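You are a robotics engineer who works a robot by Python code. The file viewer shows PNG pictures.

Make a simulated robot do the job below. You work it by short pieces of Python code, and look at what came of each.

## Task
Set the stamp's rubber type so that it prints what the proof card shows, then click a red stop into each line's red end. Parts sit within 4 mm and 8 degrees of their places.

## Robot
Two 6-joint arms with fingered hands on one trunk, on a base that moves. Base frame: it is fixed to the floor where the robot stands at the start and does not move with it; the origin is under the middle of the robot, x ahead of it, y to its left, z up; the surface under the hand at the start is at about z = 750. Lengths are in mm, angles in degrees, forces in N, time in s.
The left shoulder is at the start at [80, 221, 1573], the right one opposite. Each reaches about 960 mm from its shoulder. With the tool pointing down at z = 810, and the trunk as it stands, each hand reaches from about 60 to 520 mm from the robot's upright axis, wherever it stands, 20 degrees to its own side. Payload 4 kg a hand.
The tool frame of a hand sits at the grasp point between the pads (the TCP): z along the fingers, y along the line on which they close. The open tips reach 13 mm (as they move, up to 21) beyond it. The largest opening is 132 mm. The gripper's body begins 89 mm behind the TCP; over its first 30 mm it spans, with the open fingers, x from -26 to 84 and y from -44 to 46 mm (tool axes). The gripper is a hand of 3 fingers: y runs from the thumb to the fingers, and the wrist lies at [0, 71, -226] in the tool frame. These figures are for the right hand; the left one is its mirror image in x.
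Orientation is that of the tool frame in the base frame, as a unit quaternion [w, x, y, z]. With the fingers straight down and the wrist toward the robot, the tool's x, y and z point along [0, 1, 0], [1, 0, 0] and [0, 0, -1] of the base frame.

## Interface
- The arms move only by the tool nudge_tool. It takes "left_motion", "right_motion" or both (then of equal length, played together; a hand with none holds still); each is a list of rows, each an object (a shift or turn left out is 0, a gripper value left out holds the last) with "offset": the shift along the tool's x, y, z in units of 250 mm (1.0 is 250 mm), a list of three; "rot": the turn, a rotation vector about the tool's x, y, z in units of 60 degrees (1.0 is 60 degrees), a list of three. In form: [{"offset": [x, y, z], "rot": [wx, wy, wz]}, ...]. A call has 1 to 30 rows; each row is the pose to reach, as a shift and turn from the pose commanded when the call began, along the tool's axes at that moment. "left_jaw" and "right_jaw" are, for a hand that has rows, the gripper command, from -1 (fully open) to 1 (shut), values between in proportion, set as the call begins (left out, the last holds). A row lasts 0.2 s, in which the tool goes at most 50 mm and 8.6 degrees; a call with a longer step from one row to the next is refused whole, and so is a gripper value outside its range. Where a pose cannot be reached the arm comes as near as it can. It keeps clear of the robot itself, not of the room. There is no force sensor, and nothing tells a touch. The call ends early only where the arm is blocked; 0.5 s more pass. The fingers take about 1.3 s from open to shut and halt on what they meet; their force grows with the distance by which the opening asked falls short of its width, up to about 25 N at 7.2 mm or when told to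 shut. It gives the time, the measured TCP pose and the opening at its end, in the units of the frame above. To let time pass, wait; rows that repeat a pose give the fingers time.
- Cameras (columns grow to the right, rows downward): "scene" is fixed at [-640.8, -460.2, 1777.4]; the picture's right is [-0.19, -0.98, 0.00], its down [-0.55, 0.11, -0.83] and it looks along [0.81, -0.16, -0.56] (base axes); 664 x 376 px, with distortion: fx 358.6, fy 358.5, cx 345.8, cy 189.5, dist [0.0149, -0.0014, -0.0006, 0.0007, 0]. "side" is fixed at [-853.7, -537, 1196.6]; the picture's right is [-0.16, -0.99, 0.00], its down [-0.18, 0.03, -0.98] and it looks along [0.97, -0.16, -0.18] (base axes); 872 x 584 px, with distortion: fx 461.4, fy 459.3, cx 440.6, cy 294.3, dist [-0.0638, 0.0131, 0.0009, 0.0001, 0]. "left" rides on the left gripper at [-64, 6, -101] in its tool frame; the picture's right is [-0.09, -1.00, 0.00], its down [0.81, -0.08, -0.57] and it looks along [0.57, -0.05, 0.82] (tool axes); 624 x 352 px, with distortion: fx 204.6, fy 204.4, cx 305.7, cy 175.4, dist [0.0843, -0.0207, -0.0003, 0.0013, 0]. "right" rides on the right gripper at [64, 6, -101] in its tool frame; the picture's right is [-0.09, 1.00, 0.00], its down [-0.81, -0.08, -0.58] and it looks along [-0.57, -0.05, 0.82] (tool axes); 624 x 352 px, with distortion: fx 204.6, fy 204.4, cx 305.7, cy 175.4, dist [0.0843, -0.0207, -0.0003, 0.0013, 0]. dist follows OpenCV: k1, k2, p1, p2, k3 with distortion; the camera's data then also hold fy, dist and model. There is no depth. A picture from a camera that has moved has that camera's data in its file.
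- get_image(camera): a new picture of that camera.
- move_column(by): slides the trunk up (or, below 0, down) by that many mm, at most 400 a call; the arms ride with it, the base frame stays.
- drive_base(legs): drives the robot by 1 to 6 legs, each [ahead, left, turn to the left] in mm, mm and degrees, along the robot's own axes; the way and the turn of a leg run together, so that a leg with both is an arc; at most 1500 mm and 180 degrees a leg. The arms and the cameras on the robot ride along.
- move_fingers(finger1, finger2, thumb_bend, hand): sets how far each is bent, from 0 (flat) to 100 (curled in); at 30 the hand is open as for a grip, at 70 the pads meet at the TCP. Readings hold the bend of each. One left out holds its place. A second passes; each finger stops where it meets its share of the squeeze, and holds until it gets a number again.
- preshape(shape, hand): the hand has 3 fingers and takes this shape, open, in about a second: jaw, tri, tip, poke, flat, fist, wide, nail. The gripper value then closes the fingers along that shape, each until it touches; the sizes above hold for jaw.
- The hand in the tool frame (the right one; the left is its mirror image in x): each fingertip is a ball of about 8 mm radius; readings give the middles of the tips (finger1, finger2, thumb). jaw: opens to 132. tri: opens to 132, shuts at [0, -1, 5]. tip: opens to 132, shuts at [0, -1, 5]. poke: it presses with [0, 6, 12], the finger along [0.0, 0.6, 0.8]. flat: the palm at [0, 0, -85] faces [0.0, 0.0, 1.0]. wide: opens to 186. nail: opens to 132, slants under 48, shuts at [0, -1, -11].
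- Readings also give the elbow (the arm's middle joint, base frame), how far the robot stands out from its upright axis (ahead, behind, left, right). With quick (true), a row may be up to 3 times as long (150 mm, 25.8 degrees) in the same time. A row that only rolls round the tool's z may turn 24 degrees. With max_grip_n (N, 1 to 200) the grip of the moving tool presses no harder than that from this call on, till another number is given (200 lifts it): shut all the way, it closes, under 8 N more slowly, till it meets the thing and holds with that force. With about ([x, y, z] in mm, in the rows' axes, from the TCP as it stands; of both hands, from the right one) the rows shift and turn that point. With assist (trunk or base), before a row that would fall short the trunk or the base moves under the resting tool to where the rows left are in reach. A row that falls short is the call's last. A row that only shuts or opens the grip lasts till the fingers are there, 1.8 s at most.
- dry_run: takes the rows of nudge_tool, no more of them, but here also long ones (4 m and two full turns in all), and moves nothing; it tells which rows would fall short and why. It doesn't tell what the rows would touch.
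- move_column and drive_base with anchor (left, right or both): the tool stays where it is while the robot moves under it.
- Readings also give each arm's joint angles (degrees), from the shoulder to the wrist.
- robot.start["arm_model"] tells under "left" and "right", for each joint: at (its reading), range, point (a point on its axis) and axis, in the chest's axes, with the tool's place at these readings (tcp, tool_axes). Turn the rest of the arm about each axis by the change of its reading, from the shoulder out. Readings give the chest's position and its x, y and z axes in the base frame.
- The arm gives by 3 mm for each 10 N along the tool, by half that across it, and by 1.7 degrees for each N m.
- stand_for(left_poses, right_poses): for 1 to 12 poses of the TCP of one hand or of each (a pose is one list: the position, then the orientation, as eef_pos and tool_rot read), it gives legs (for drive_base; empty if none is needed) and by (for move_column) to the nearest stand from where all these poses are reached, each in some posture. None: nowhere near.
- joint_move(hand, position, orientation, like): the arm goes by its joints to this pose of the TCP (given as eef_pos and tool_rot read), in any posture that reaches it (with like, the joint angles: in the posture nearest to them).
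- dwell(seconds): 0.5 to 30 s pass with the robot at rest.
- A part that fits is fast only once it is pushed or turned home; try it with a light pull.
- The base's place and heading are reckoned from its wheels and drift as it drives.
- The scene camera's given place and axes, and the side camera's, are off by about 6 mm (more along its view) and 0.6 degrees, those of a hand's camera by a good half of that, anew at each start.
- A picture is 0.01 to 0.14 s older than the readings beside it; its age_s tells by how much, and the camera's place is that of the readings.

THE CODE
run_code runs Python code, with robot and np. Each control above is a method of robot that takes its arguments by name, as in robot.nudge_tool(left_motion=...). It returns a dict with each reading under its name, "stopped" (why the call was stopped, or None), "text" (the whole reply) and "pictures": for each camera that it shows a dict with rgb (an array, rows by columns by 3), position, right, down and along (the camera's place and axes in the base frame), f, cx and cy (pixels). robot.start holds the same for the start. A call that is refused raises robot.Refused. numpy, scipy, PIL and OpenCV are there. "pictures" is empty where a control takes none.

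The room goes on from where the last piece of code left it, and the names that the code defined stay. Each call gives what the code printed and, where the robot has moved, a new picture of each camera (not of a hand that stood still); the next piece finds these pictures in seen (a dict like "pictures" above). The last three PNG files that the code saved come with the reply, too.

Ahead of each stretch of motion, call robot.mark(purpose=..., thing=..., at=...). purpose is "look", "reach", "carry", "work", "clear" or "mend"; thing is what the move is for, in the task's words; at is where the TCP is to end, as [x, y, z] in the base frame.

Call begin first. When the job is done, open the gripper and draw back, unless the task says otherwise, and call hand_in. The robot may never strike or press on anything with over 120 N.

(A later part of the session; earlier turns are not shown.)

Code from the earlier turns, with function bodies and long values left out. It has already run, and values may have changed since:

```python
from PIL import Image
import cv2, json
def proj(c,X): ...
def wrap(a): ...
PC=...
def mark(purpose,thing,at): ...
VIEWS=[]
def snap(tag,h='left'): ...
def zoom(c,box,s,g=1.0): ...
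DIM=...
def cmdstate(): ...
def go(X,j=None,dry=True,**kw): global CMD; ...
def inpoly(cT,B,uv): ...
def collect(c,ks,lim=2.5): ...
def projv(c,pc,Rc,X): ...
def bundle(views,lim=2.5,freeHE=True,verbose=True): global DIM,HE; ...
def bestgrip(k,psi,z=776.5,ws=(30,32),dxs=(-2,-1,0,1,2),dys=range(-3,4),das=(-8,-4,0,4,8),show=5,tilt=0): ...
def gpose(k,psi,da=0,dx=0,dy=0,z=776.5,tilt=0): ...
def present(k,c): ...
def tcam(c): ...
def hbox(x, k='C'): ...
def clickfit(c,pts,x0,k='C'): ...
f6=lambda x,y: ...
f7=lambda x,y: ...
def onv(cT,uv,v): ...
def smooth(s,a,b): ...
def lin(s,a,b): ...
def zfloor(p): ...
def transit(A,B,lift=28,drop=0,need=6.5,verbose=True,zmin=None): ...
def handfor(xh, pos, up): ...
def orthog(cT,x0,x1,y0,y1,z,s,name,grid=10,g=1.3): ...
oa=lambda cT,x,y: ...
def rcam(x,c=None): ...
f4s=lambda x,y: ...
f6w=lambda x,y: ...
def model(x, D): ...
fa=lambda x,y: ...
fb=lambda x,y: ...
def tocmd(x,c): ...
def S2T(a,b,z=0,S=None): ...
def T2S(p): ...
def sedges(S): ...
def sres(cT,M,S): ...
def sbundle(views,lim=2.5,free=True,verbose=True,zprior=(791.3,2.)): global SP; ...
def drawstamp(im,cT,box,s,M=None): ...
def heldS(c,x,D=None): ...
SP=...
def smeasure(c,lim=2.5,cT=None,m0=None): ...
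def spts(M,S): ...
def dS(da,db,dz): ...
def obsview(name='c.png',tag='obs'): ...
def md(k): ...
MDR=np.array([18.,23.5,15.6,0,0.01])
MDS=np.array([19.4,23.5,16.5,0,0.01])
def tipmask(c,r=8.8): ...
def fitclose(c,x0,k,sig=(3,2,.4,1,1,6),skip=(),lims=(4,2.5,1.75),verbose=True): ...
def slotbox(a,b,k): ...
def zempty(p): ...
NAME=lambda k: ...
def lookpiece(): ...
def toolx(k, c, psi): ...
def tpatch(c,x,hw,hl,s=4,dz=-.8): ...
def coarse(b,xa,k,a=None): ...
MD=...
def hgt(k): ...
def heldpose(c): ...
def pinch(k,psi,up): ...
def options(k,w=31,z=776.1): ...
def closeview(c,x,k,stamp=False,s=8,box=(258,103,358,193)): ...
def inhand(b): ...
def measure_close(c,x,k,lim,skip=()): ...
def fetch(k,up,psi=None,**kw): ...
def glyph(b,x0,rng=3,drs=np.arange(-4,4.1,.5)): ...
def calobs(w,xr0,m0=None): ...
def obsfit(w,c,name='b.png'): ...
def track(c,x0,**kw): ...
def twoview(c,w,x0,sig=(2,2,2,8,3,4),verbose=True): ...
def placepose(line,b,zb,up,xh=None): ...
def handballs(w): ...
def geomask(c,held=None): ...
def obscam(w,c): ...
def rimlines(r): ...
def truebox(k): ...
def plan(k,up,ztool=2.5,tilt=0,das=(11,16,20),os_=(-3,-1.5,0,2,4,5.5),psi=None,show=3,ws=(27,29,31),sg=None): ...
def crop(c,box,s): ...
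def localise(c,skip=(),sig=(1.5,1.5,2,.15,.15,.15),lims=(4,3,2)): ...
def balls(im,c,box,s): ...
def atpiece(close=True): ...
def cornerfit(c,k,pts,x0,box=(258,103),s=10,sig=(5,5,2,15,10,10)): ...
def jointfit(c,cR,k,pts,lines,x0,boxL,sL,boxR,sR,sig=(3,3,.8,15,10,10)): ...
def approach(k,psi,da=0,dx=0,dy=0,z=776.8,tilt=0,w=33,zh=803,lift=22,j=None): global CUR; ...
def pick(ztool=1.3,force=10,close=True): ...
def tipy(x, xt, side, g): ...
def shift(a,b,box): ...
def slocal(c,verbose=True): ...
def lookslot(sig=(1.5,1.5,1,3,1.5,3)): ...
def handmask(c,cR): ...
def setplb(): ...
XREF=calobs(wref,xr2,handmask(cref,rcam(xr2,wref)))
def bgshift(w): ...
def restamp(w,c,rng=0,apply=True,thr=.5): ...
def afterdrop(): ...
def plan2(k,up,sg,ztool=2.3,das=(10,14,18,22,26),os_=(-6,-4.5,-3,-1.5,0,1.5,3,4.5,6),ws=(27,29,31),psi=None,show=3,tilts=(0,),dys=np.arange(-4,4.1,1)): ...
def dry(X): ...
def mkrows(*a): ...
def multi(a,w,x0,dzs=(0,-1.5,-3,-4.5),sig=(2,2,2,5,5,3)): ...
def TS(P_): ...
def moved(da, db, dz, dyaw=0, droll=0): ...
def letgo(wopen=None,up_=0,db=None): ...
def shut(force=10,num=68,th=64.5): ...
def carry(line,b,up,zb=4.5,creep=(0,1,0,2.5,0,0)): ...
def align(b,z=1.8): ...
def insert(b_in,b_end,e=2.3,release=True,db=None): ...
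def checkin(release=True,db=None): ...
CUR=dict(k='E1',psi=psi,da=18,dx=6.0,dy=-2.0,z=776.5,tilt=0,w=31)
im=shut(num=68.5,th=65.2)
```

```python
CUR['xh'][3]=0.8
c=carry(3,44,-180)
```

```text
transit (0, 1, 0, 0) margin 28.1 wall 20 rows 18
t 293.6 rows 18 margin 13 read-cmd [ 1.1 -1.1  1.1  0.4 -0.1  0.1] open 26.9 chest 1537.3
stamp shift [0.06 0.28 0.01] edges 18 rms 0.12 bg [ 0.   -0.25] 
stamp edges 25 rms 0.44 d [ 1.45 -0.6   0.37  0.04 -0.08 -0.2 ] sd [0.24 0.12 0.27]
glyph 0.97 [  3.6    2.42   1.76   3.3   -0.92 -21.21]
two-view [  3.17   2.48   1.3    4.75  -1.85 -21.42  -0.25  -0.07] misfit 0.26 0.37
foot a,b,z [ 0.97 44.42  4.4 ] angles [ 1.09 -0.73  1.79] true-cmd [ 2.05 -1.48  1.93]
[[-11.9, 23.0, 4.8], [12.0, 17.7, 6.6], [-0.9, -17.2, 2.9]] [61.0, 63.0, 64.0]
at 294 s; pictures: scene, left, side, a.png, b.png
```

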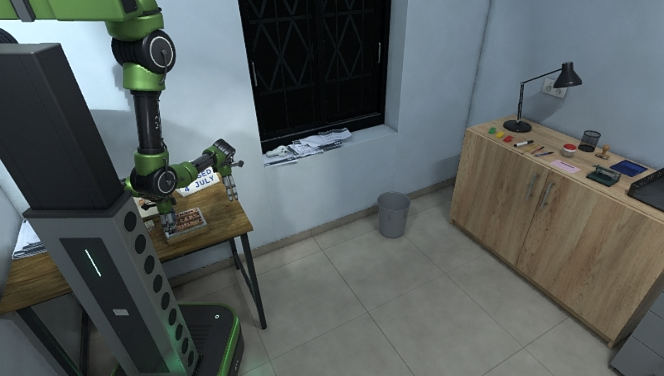

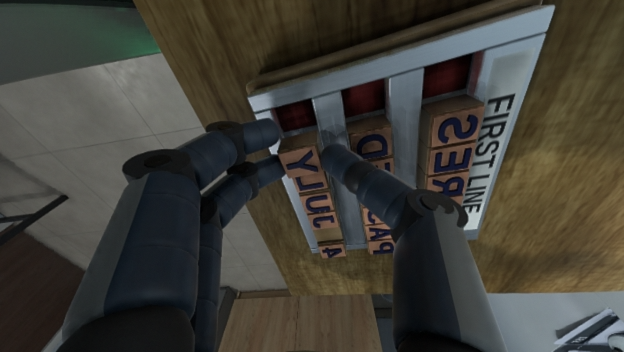

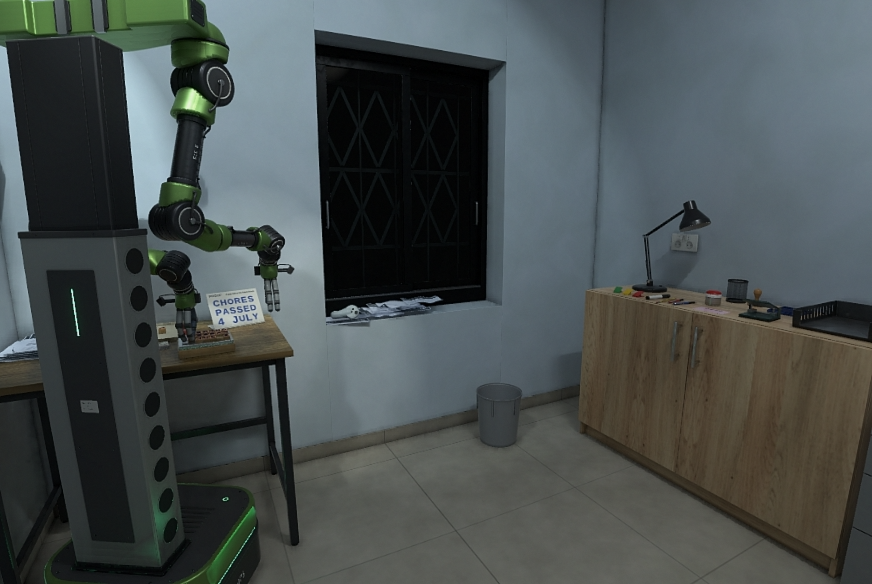

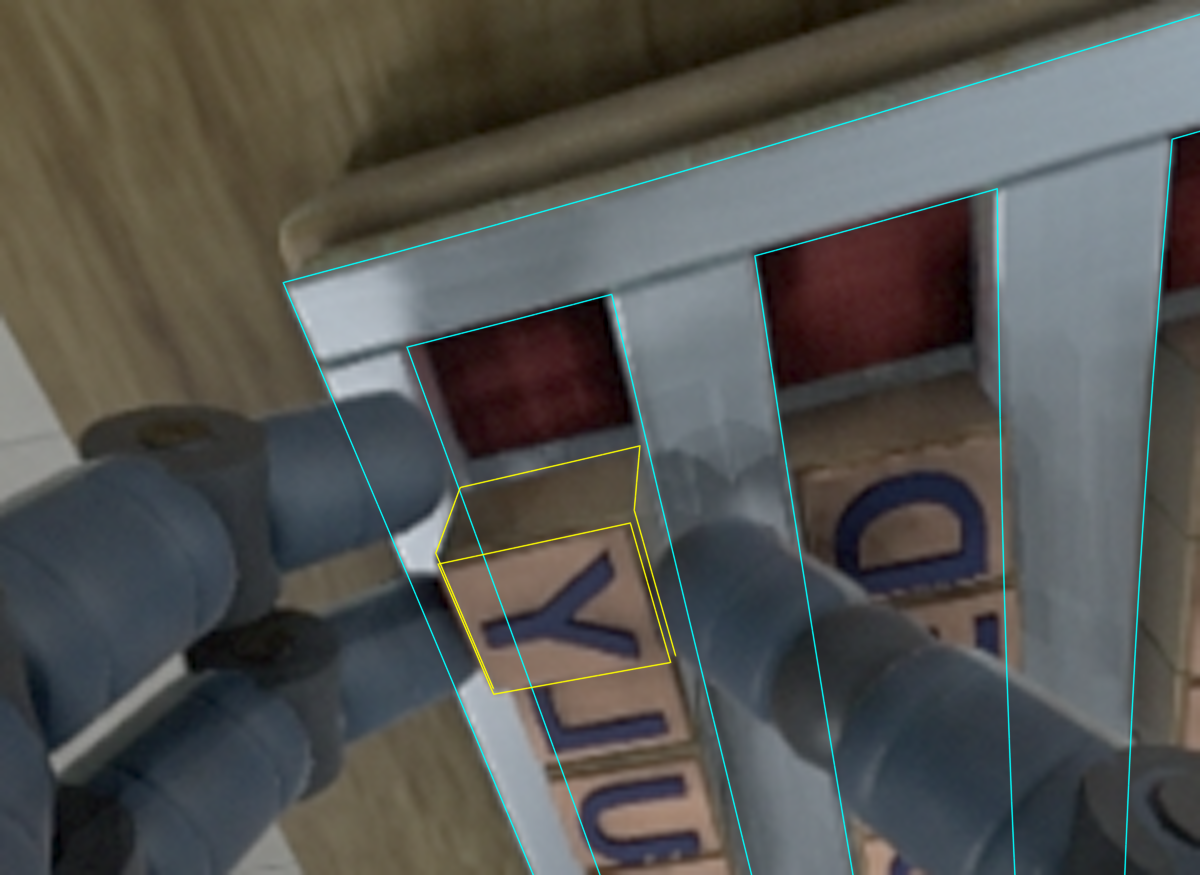

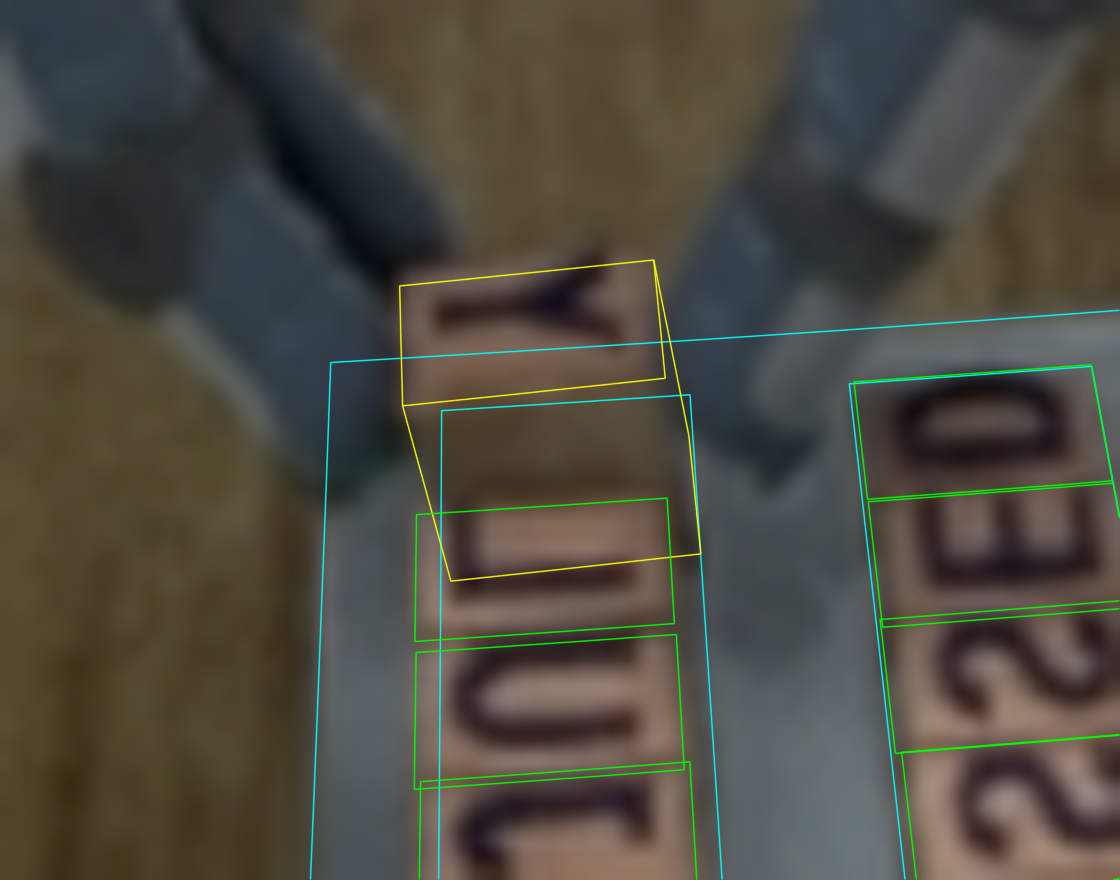

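```python
A0=0
ok=insert(43.8,39.9,e=1.8); print(ok)
```

```text
t 295.0 rows 5 margin 28 read-cmd [-0.8 -0.4  1.8  0.4  0.2 -0.2] open 26.9 chest 1537.3
stamp shift [-0.04  0.05  0.05] edges 18 rms 0.1 bg [ 0.   -0.25] 
glyph 0.96 [  3.6    1.78   1.27   4.75  -1.85 -21.18]
0 two-view [  3.06   1.95   0.72  -1.52  -1.33 -17.85   0.19  -0.17] misfit 0.26 0.27
-2 two-view [  1.82   1.53  -1.17   4.43   7.53 -19.39   0.94   0.29] misfit 0.28 0.46
slip [-0.1 -0.5 -0.6 -6.3  0.5  3.6] foot [-1.69 41.14  0.89] angles [-3.57 -0.18 -6.47]
NOT RELEASED
False
at 295 s; pictures: scene, left, side, c.png, a.png
```

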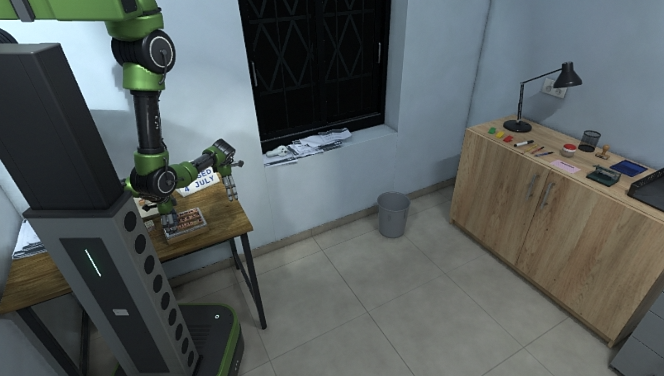

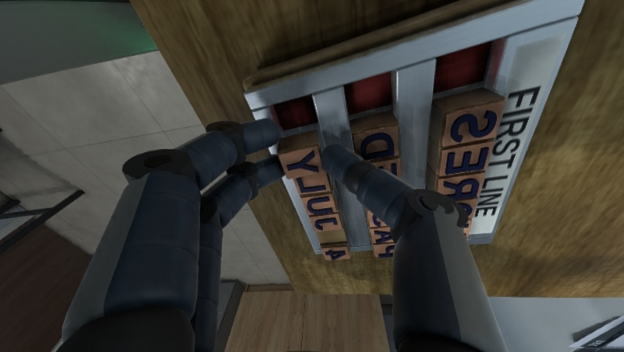

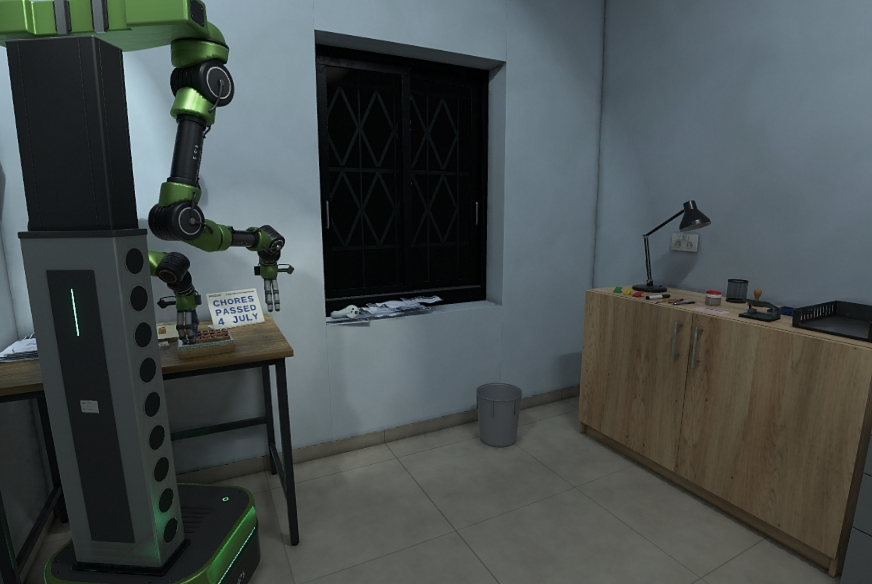

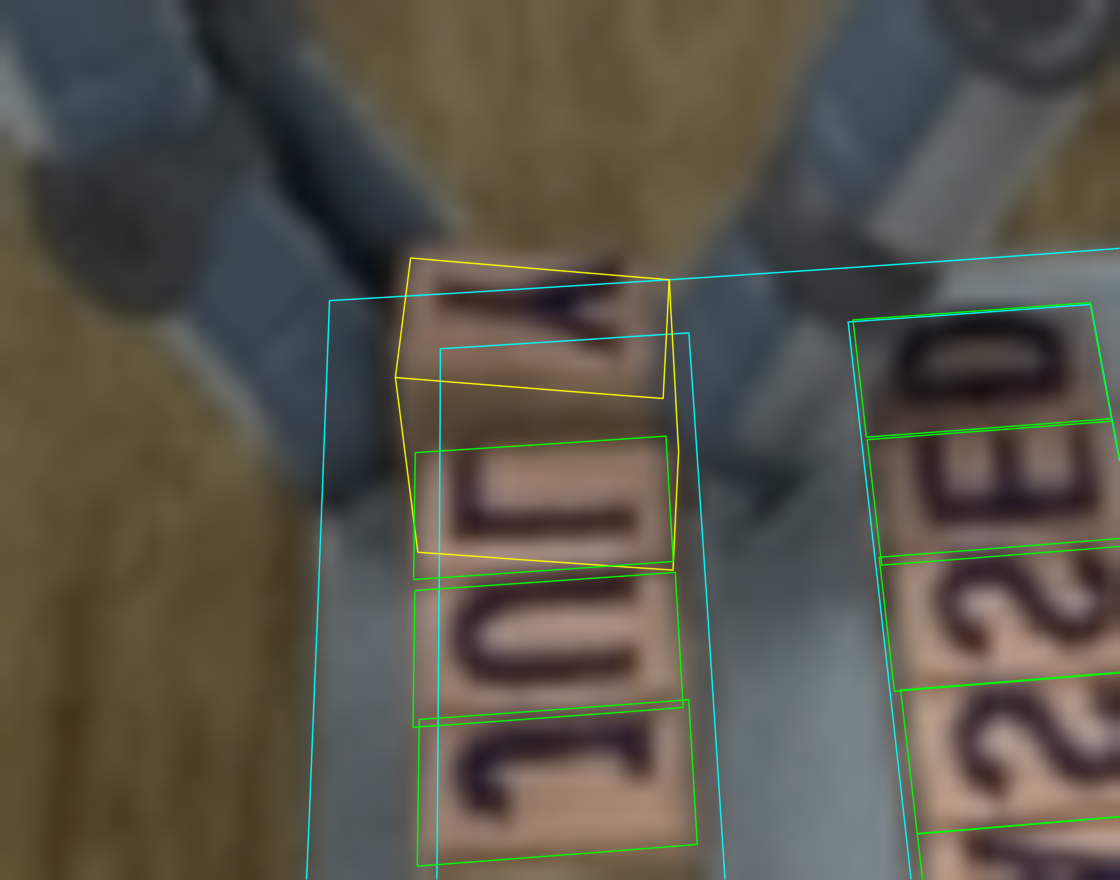

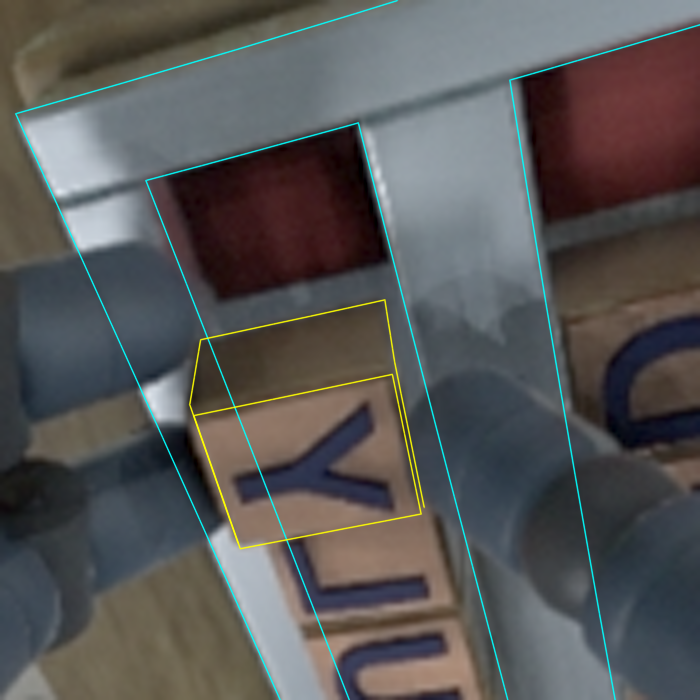

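```python
mark('mend','type Y off the rail of line 3',cmdstate()+[1,0,4,0,0,0])
CUR['low']=CUR['in']
xs=CUR['xh'].copy(); print(xs)
CUR['xh']=xs*.6+.4*np.array([3.17,2.48,1.3,4.75,-1.85,-21.42])
X=tocmd(placepose(3,43,2.0,-180),CUR['low']); s0=cmdstate(); X[2]+=1.8   # the arm is sprung 1.8 mm by the contact
print(X-s0)
mid=(X+s0)/2; mid[2]=s0[2]+.75*(X[2]-s0[2])
go(np.array([mid,X]),dry=False); c=lookslot()
```

```text
[  3.06   1.95   0.72  -1.52  -1.33 -17.85]
[-0.44  2.12  3.46  1.95 -1.22  3.8 ]
t 296.6 rows 2 margin 25 read-cmd [ 0.4 -1.5 -0.4  0.2  0.1 -0.1] open 26.9 chest 1537.3
stamp shift [ 0.04  0.24 -0.01] edges 18 rms 0.12 bg [ 0.   -0.25] 
stamp edges 25 rms 0.45 d [ 1.01 -0.37  0.61  0.03 -0.06 -0.12] sd [0.23 0.12 0.27]
glyph 0.97 [  3.11   2.16   0.95   0.99  -1.54 -19.11]
two-view [  2.88   1.69   0.83   9.01   1.04 -21.84   0.31  -0.02] misfit 0.28 0.47
foot a,b,z [ 2.99 41.44  1.26] angles [2.25 3.94 7.31] true-cmd [ 1.9  -0.8   1.09]
at 297 s; pictures: scene, left, side, a.png, b.png
```

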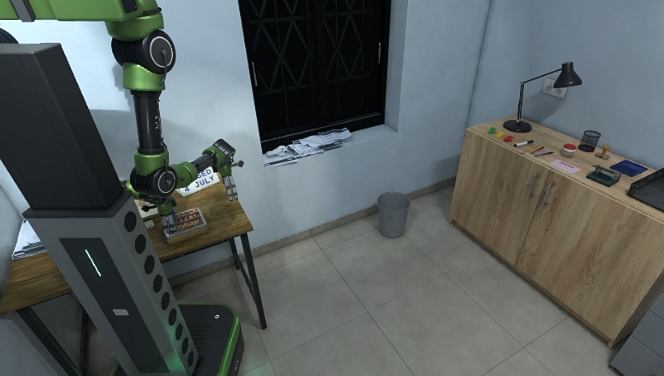

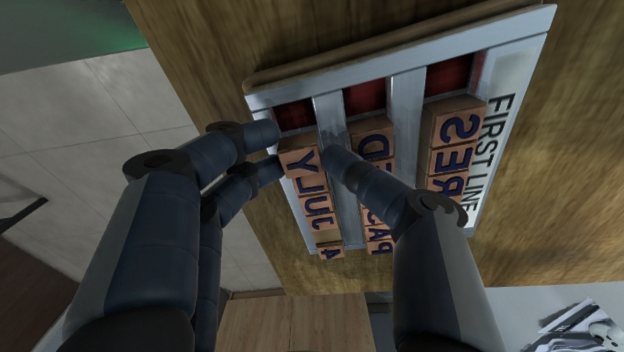

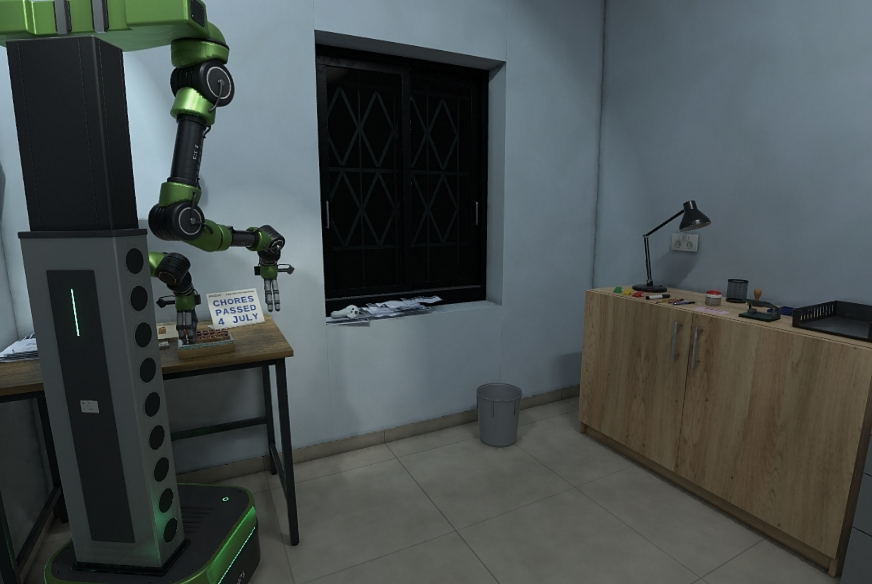

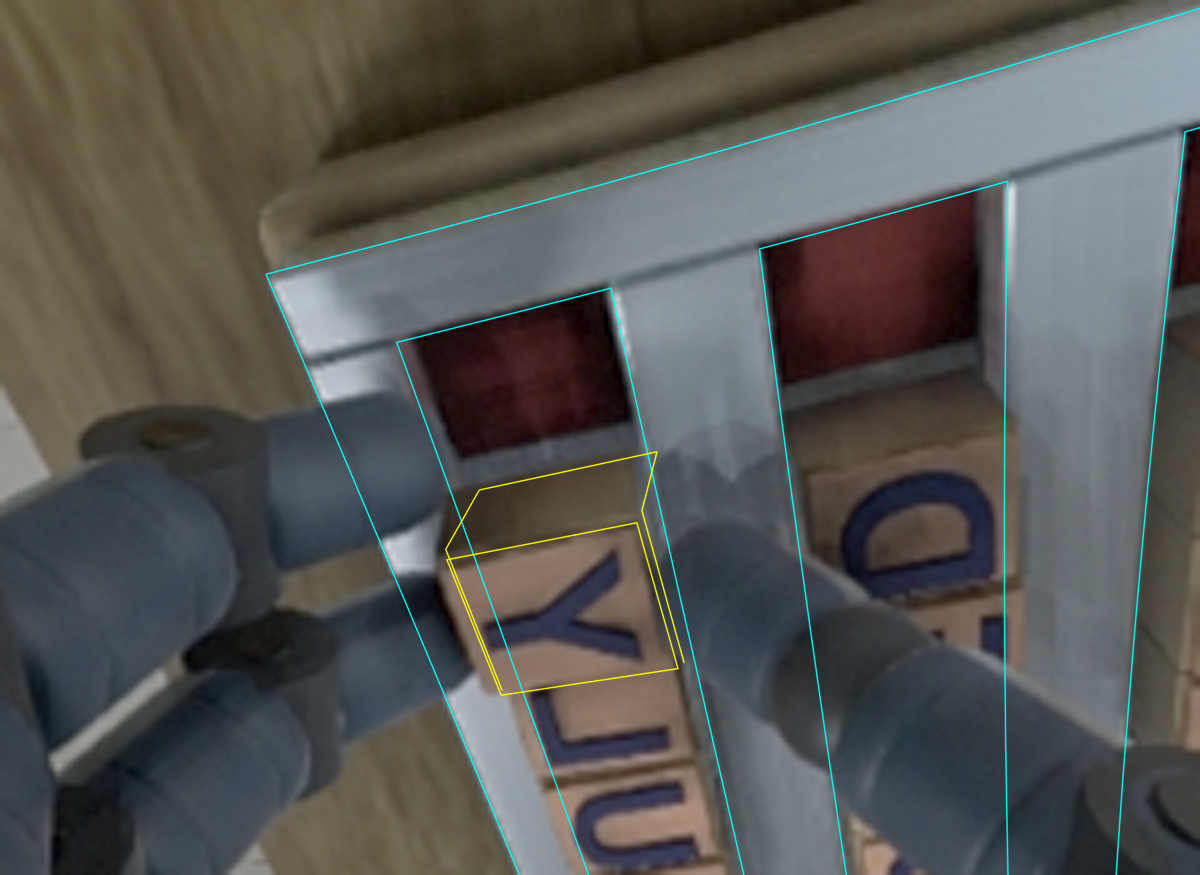

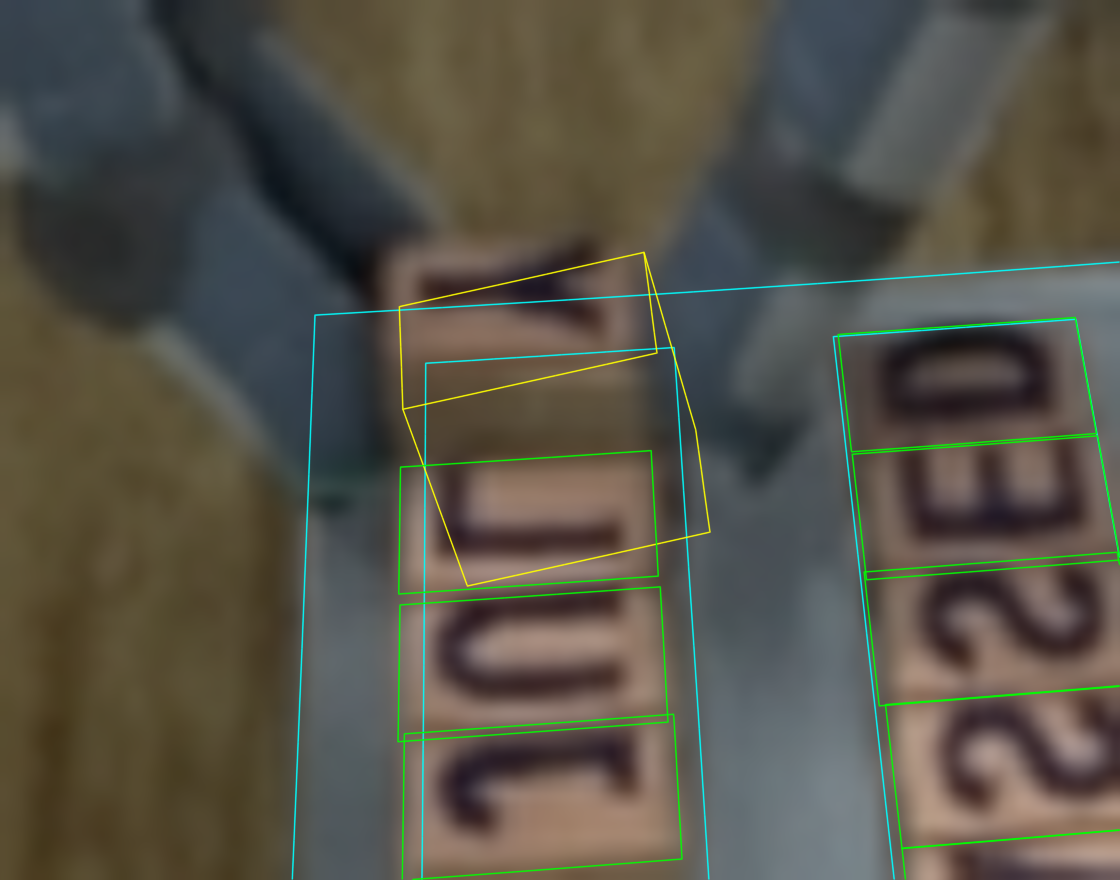

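```python
c=CUR['low']; w=[v for v in VIEWS if v['hand']=='right'][-1]
for x0 in ([3.11,2.16,.95,.99,-1.54,-19.11],[3.1,2.1,.7,-1.5,-1.3,-18],[3.1,2.3,1.2,2.5,-1.5,-20]):
    x=twoview(c,w,np.array(x0),(1.5,1.5,1.5,3,3,3)); CUR['xh']=x; f,a=heldpose(c); print(f-[-SP['pitch'],0,0],a+[180,0,0])
```

```text
two-view [  2.89   1.65   0.86   9.2    2.22 -21.8    0.4    0.01] misfit 0.28 0.47
[ 3.04 41.02  1.26] [2.14 5.13 7.29]
two-view [  2.24   2.28  -0.28  -0.26  -2.6  -18.23  -0.07  -0.06] misfit 0.25 0.27
[-0.12 43.88  2.17] [-1.32 -1.28 -1.05]
two-view [  2.9    1.64   0.88   9.32   2.26 -21.84   0.4    0.02] misfit 0.28 0.47
[ 3.08 40.99  1.25] [2.18 5.19 7.4 ]
at 297 s; pictures: none, as the robot has not moved
```

```python
x=twoview(c,w,np.array([3.1,2.1,.7,-1.5,-1.3,-18]),(1.5,1.5,1.5,3,3,3)); x=twoview(c,w,x,(1.5,1.5,1.5,3,3,3)); CUR['xh']=x; f,a=heldpose(c); print(f-[-SP['pitch'],0,0],a+[180,0,0])
Image.fromarray(closeview(c,x,'Y',True,s=8,box=(240,80,380,210))).save('a.png'); obsfit(w,c)
print(np.array(c['tips']))
```

```text
two-view [  2.24   2.28  -0.28  -0.26  -2.6  -18.23  -0.07  -0.06] misfit 0.25 0.27
two-view [  2.19   2.29  -0.37  -0.23  -2.78 -18.24  -0.09  -0.14] misfit 0.25 0.27
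[-0.08 43.99  2.26] [-1.3  -1.45 -0.99]
[[-11.9  23.    4.8]
 [ 11.8  19.3   6.8]
 [ -0.9 -17.2   2.9]]
at 297 s; pictures: a.png, b.png
```

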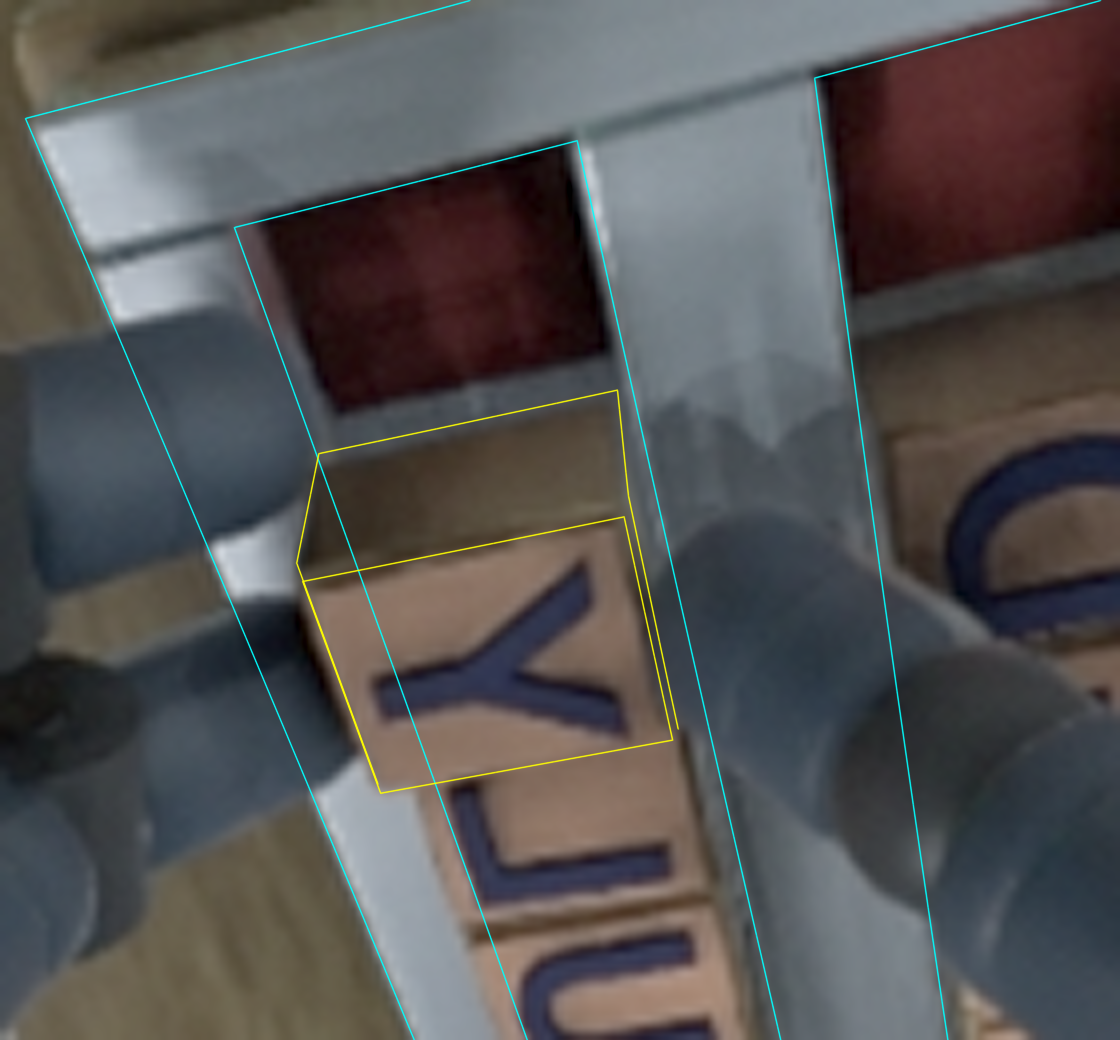

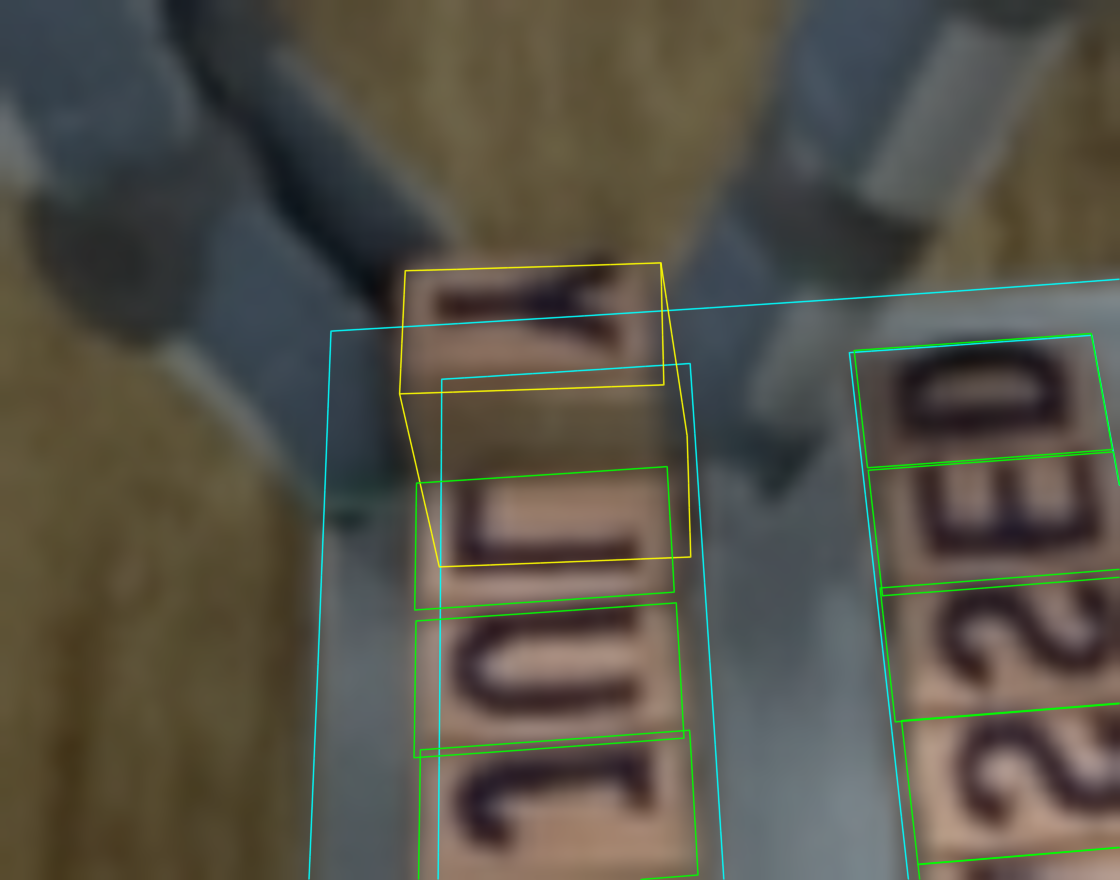

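```python
mark('carry','type Y to line 3 of the stamp',placepose(3,40,-1.8,-180))
A0=0.25
ok=insert(43.8,39.9,e=1.8); print(ok)
```

```text
t 297.9 rows 4 margin 24 read-cmd [-1.1 -0.1  0.5  0.1 -0.1  0.1] open 28.6 chest 1537.3
stamp shift [-0.07  0.17  0.01] edges 17 rms 0.12 bg [-0.12 -0.25] 
glyph 0.97 [  1.53   0.22  -0.38  -0.23  -2.78 -20.96]
0 two-view [  2.18   0.3    0.88  -7.    -1.54 -17.12  -0.31  -0.05] misfit 0.21 0.26
-2 two-view [  0.95  -0.15  -1.07  -1.12  10.13 -19.19   0.37   0.29] misfit 0.27 0.38
slip [-0.  -2.   1.3 -6.8  1.2  1.1] foot [-0.68 39.82 -2.68] angles [-1.37  0.04 -6.63]
NOT RELEASED
False
at 298 s; pictures: scene, left, side, c.png, a.png
```

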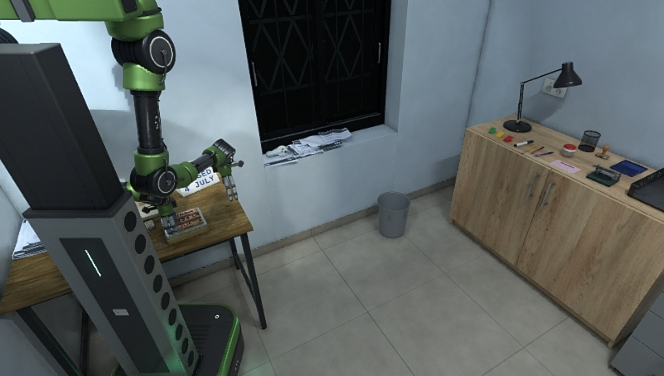

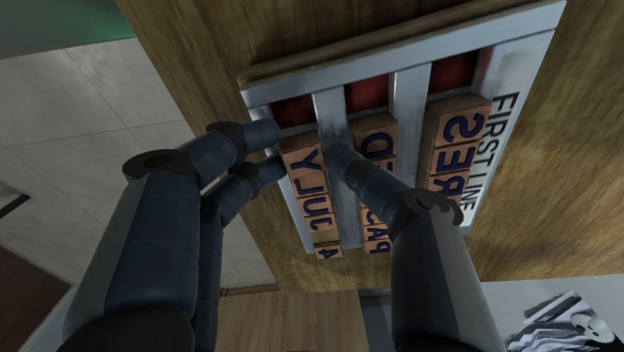

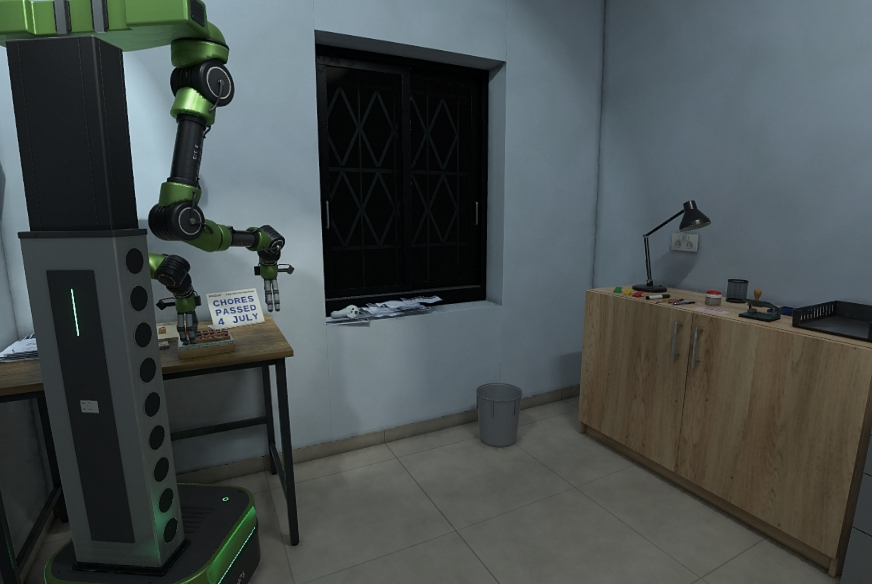

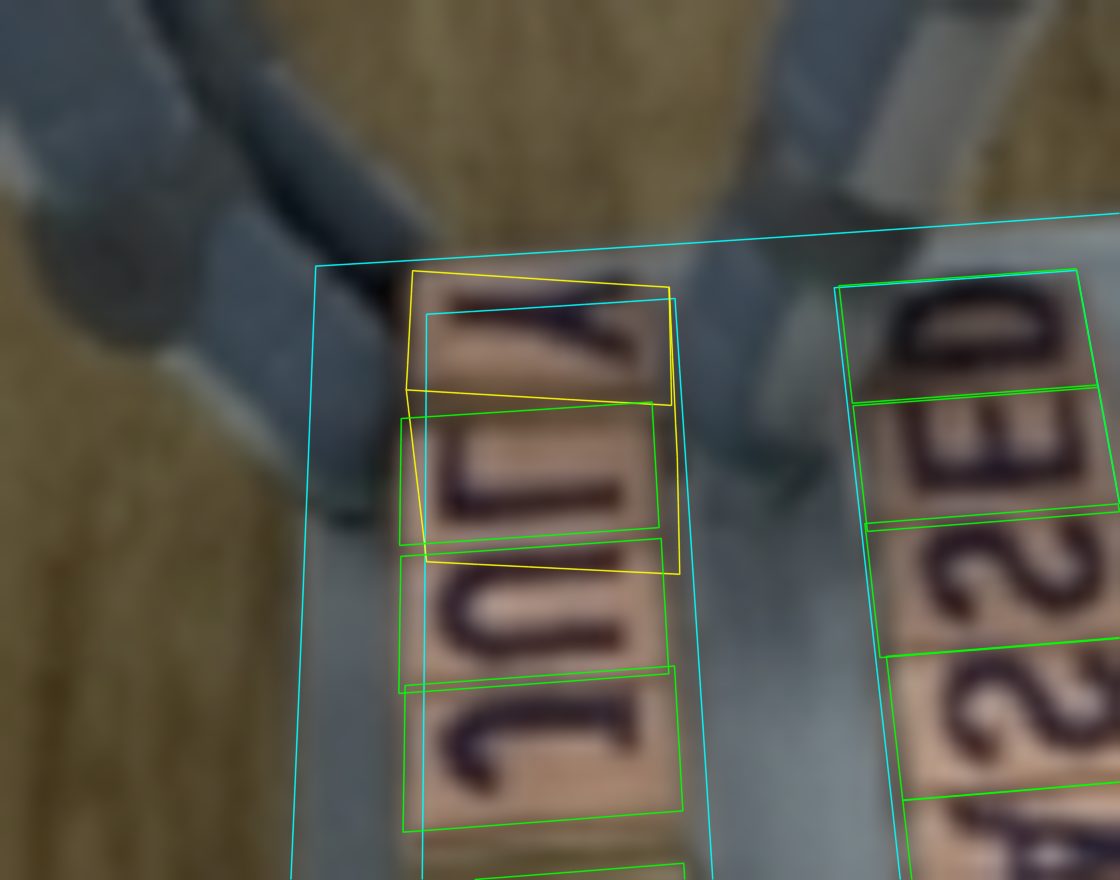

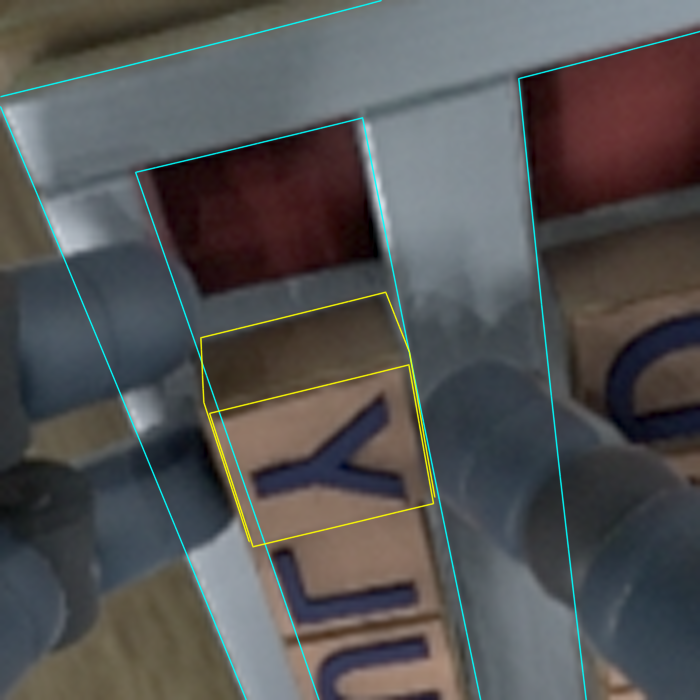

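```python
im=letgo(db=(2.5,.7)); Image.fromarray(im).save('a.png'); w=obsview()
```

```text
release [61.0, 64.0, 66.0] [[-11.9, 23.0, 4.8], [12.4, 18.2, 7.2], [0.0, -18.9, 6.3]] {'finger2': 61.5, 'thumb_bend': 64.5}
t 299.4 [[-11.9, 23.0, 4.8], [11.9, 21.1, 6.3], [0.3, -20.9, 7.3]] [61.0, 61.0, 66.0]
stamp shift [ 1.14 -0.16 -0.17] edges 17 rms 0.11 bg [ 0.   -0.25] applied
glyph 0.98 [  1.34   0.97   5.62  -0.47  -2.68 -17.32]
two-view [  1.05   0.89   5.37  -0.92  -2.69 -16.8   -0.38   0.  ] misfit 0.21 0.26
set at a,b,top [-0.01 39.96 12.56] angles [-1.36 -0.08 -0.41]
at 299 s; pictures: scene, side, a.png, c.png
```

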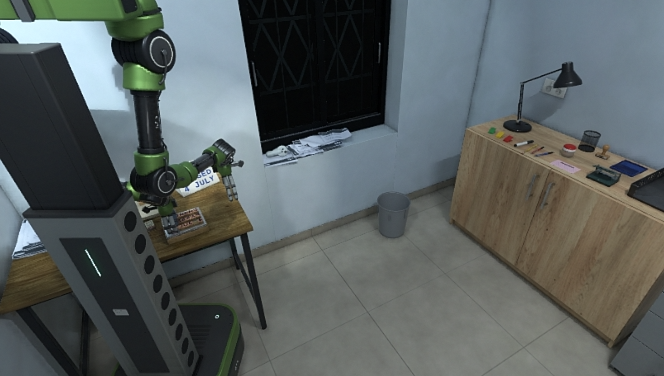

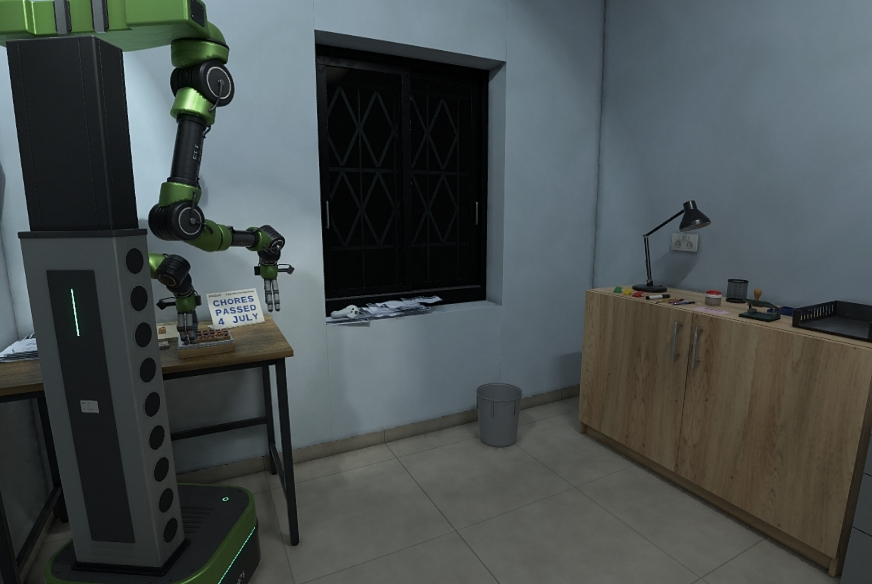

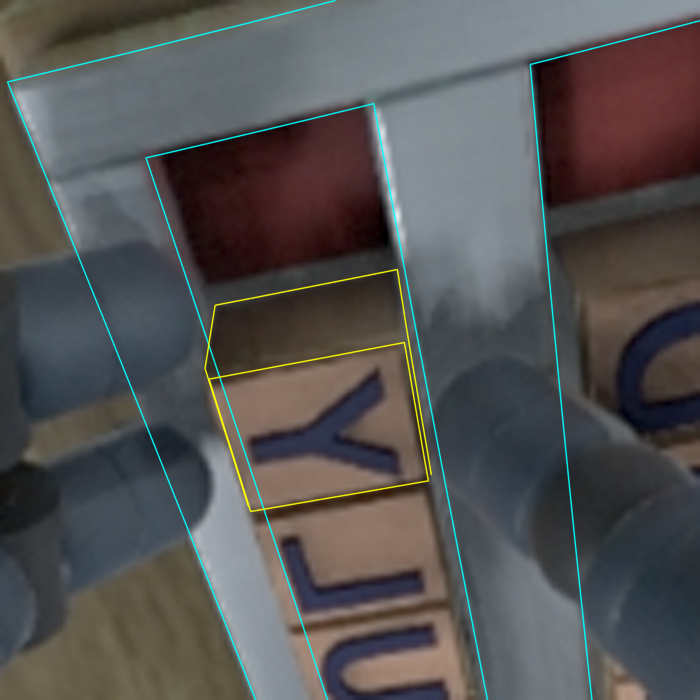

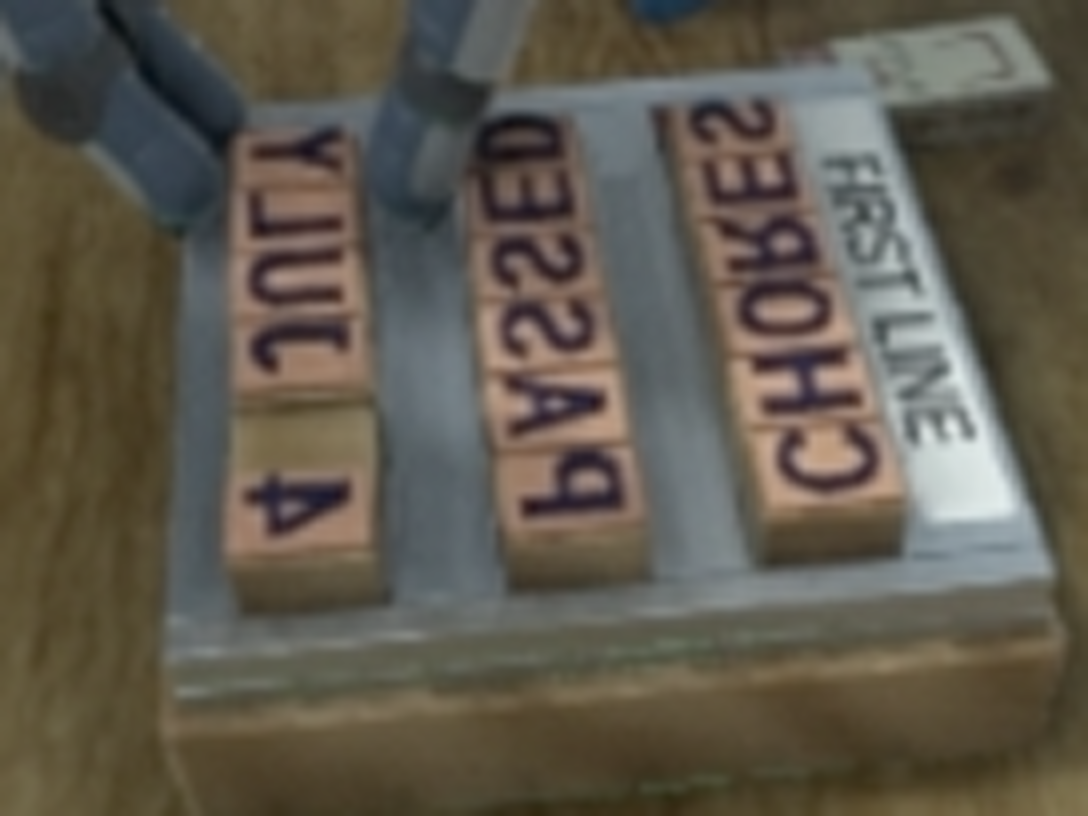

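```python
def proof(cam,rgb,z=12.3,s=6):
    A,B=np.meshgrid(np.arange(80,-70,-1/s),np.arange(-82,85,1/s),indexing='ij')   # print: b grows to the right
    O=S2T(0,0,z); ea=S2T(1,0,z)-O; eb=S2T(0,1,z)-O
    uv=proj(cam,O+A[...,None]*ea+B[...,None]*eb).astype(np.float32)
    im=cv2.remap(np.asarray(rgb),uv[...,0],uv[...,1],cv2.INTER_CUBIC); return np.uint8(255*(im/255.)**(1/1.3))
cR=rcam(XREF,w); Image.fromarray(proof(cR,w['rgb'])).save('a.png')
sd=robot.get_image(camera='side'); sd=sd['pictures']['side'] if 'pictures' in sd else sd
Image.fromarray(zoom(sd,np.array([195,280,275,340]),10,1.2)).save('b.png')
print(DIM,MDR,MDS,MD)
for k in ('r1','r2','r3'):
    print(k,PC[k])
    for up in (0,-180):
        for pa in (0,180):
            psi=-50+wrap(PC[k][2]+pa+50)
            if up==0: 
                for sg in (1,-1): plan2(k,pa,sg,ztool=3.7,psi=psi,show=1,das=(14,18,22))
```

```text
{'w': 19.08645291376434, 'l': 23.21056901198628, 'zf': 755.6392696269712, 'zt': 774.5482043505986, 'zs': 770.8430232212357, 'wr': 17.87230502515145, 'lr': 23.129990711602325, 'zr': 771.8414413881475} [18.   23.5  15.6   0.    0.01] [19.3  23.4  15.1   0.    0.01] [20.09 23.28 17.9   0.48  1.81]
r1 [np.float64(961.5637428572147), np.float64(10.62116478126639), np.float64(-39.044586461478026)]
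r1 0 2.8 {'da': 14, 'dx': 5.9, 'dy': 0.0, 'w': 31, 'ztool': 3.7, 'tilt': 0} F swept 2.8 own 3.6 psi -25.0 margin [9.] wall 45
r1 0 3.1 {'da': -18, 'dx': -5.9, 'dy': -2.0, 'w': 31, 'ztool': 3.7, 'tilt': 0} F swept 25.0 own 4.3 psi -57.0 margin [12.] wall 80
r1 180 3.1 {'da': 18, 'dx': 5.9, 'dy': -2.0, 'w': 31, 'ztool': 3.7, 'tilt': 0} F swept 24.5 own 4.3 psi -201.0 margin [-6.] wall 130
r1 180 3.1 {'da': -18, 'dx': -5.9, 'dy': -2.0, 'w': 31, 'ztool': 3.7, 'tilt': 0} F swept 22.0 own 4.3 psi -237.0 margin [55.] wall 90
r2 [np.float64(985.0494735135112), np.float64(-137.3272659948175), np.float64(132.3418856122353)]
r2 0 3.1 {'da': 18, 'dx': 5.9, 'dy': -2.0, 'w': 31, 'ztool': 3.7, 'tilt': 0} rimR swept 13.0 own 4.3 psi -210.0 margin [14.] wall 99
r2 0 3.1 {'da': -18, 'dx': -5.9, 'dy': -2.0, 'w': 31, 'ztool': 3.7, 'tilt': 0} rimR swept 10.4 own 4.3 psi -246.0 margin [45.] wall 60
r2 180 3.1 {'da': 18, 'dx': 5.9, 'dy': -2.0, 'w': 31, 'ztool': 3.7, 'tilt': 0} B swept 10.5 own 4.3 psi -30.0 margin [0.] wall 25
r2 180 3.1 {'da': -18, 'dx': -5.9, 'dy': -2.0, 'w': 29, 'ztool': 3.7, 'tilt': 0} rimR swept 2.6 own 3.4 psi -66.0 margin [7.] wall 66
r3 [np.float64(886.8045062418978), np.float64(-159.94142568513868), np.float64(85.27601312758348)]
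r3 0 -1.3 {'da': 18, 'dx': 5.9, 'dy': -4.0, 'w': 31, 'ztool': 3.7, 'tilt': 0} rimR swept -1.9 own 2.3 psi 103.0 margin [44.] wall 165
r3 0 -1.3 {'da': -18, 'dx': -5.9, 'dy': -4.0, 'w': 31, 'ztool': 3.7, 'tilt': 0} rimR swept -1.8 own 2.3 psi 67.0 margin [48.] wall 153
r3 180 -1.1 {'da': 18, 'dx': 5.9, 'dy': 3.0, 'w': 31, 'ztool': 3.7, 'tilt': 0} rimR swept -1.5 own 0.1 psi -77.0 margin [14.] wall 166
r3 180 -2.2 {'da': -18, 'dx': -5.9, 'dy': -2.0, 'w': 31, 'ztool': 3.7, 'tilt': 0} rimR swept -2.8 own 4.3 psi -113.0 margin [22.] wall 221
at 299 s; pictures: a.png, b.png
```

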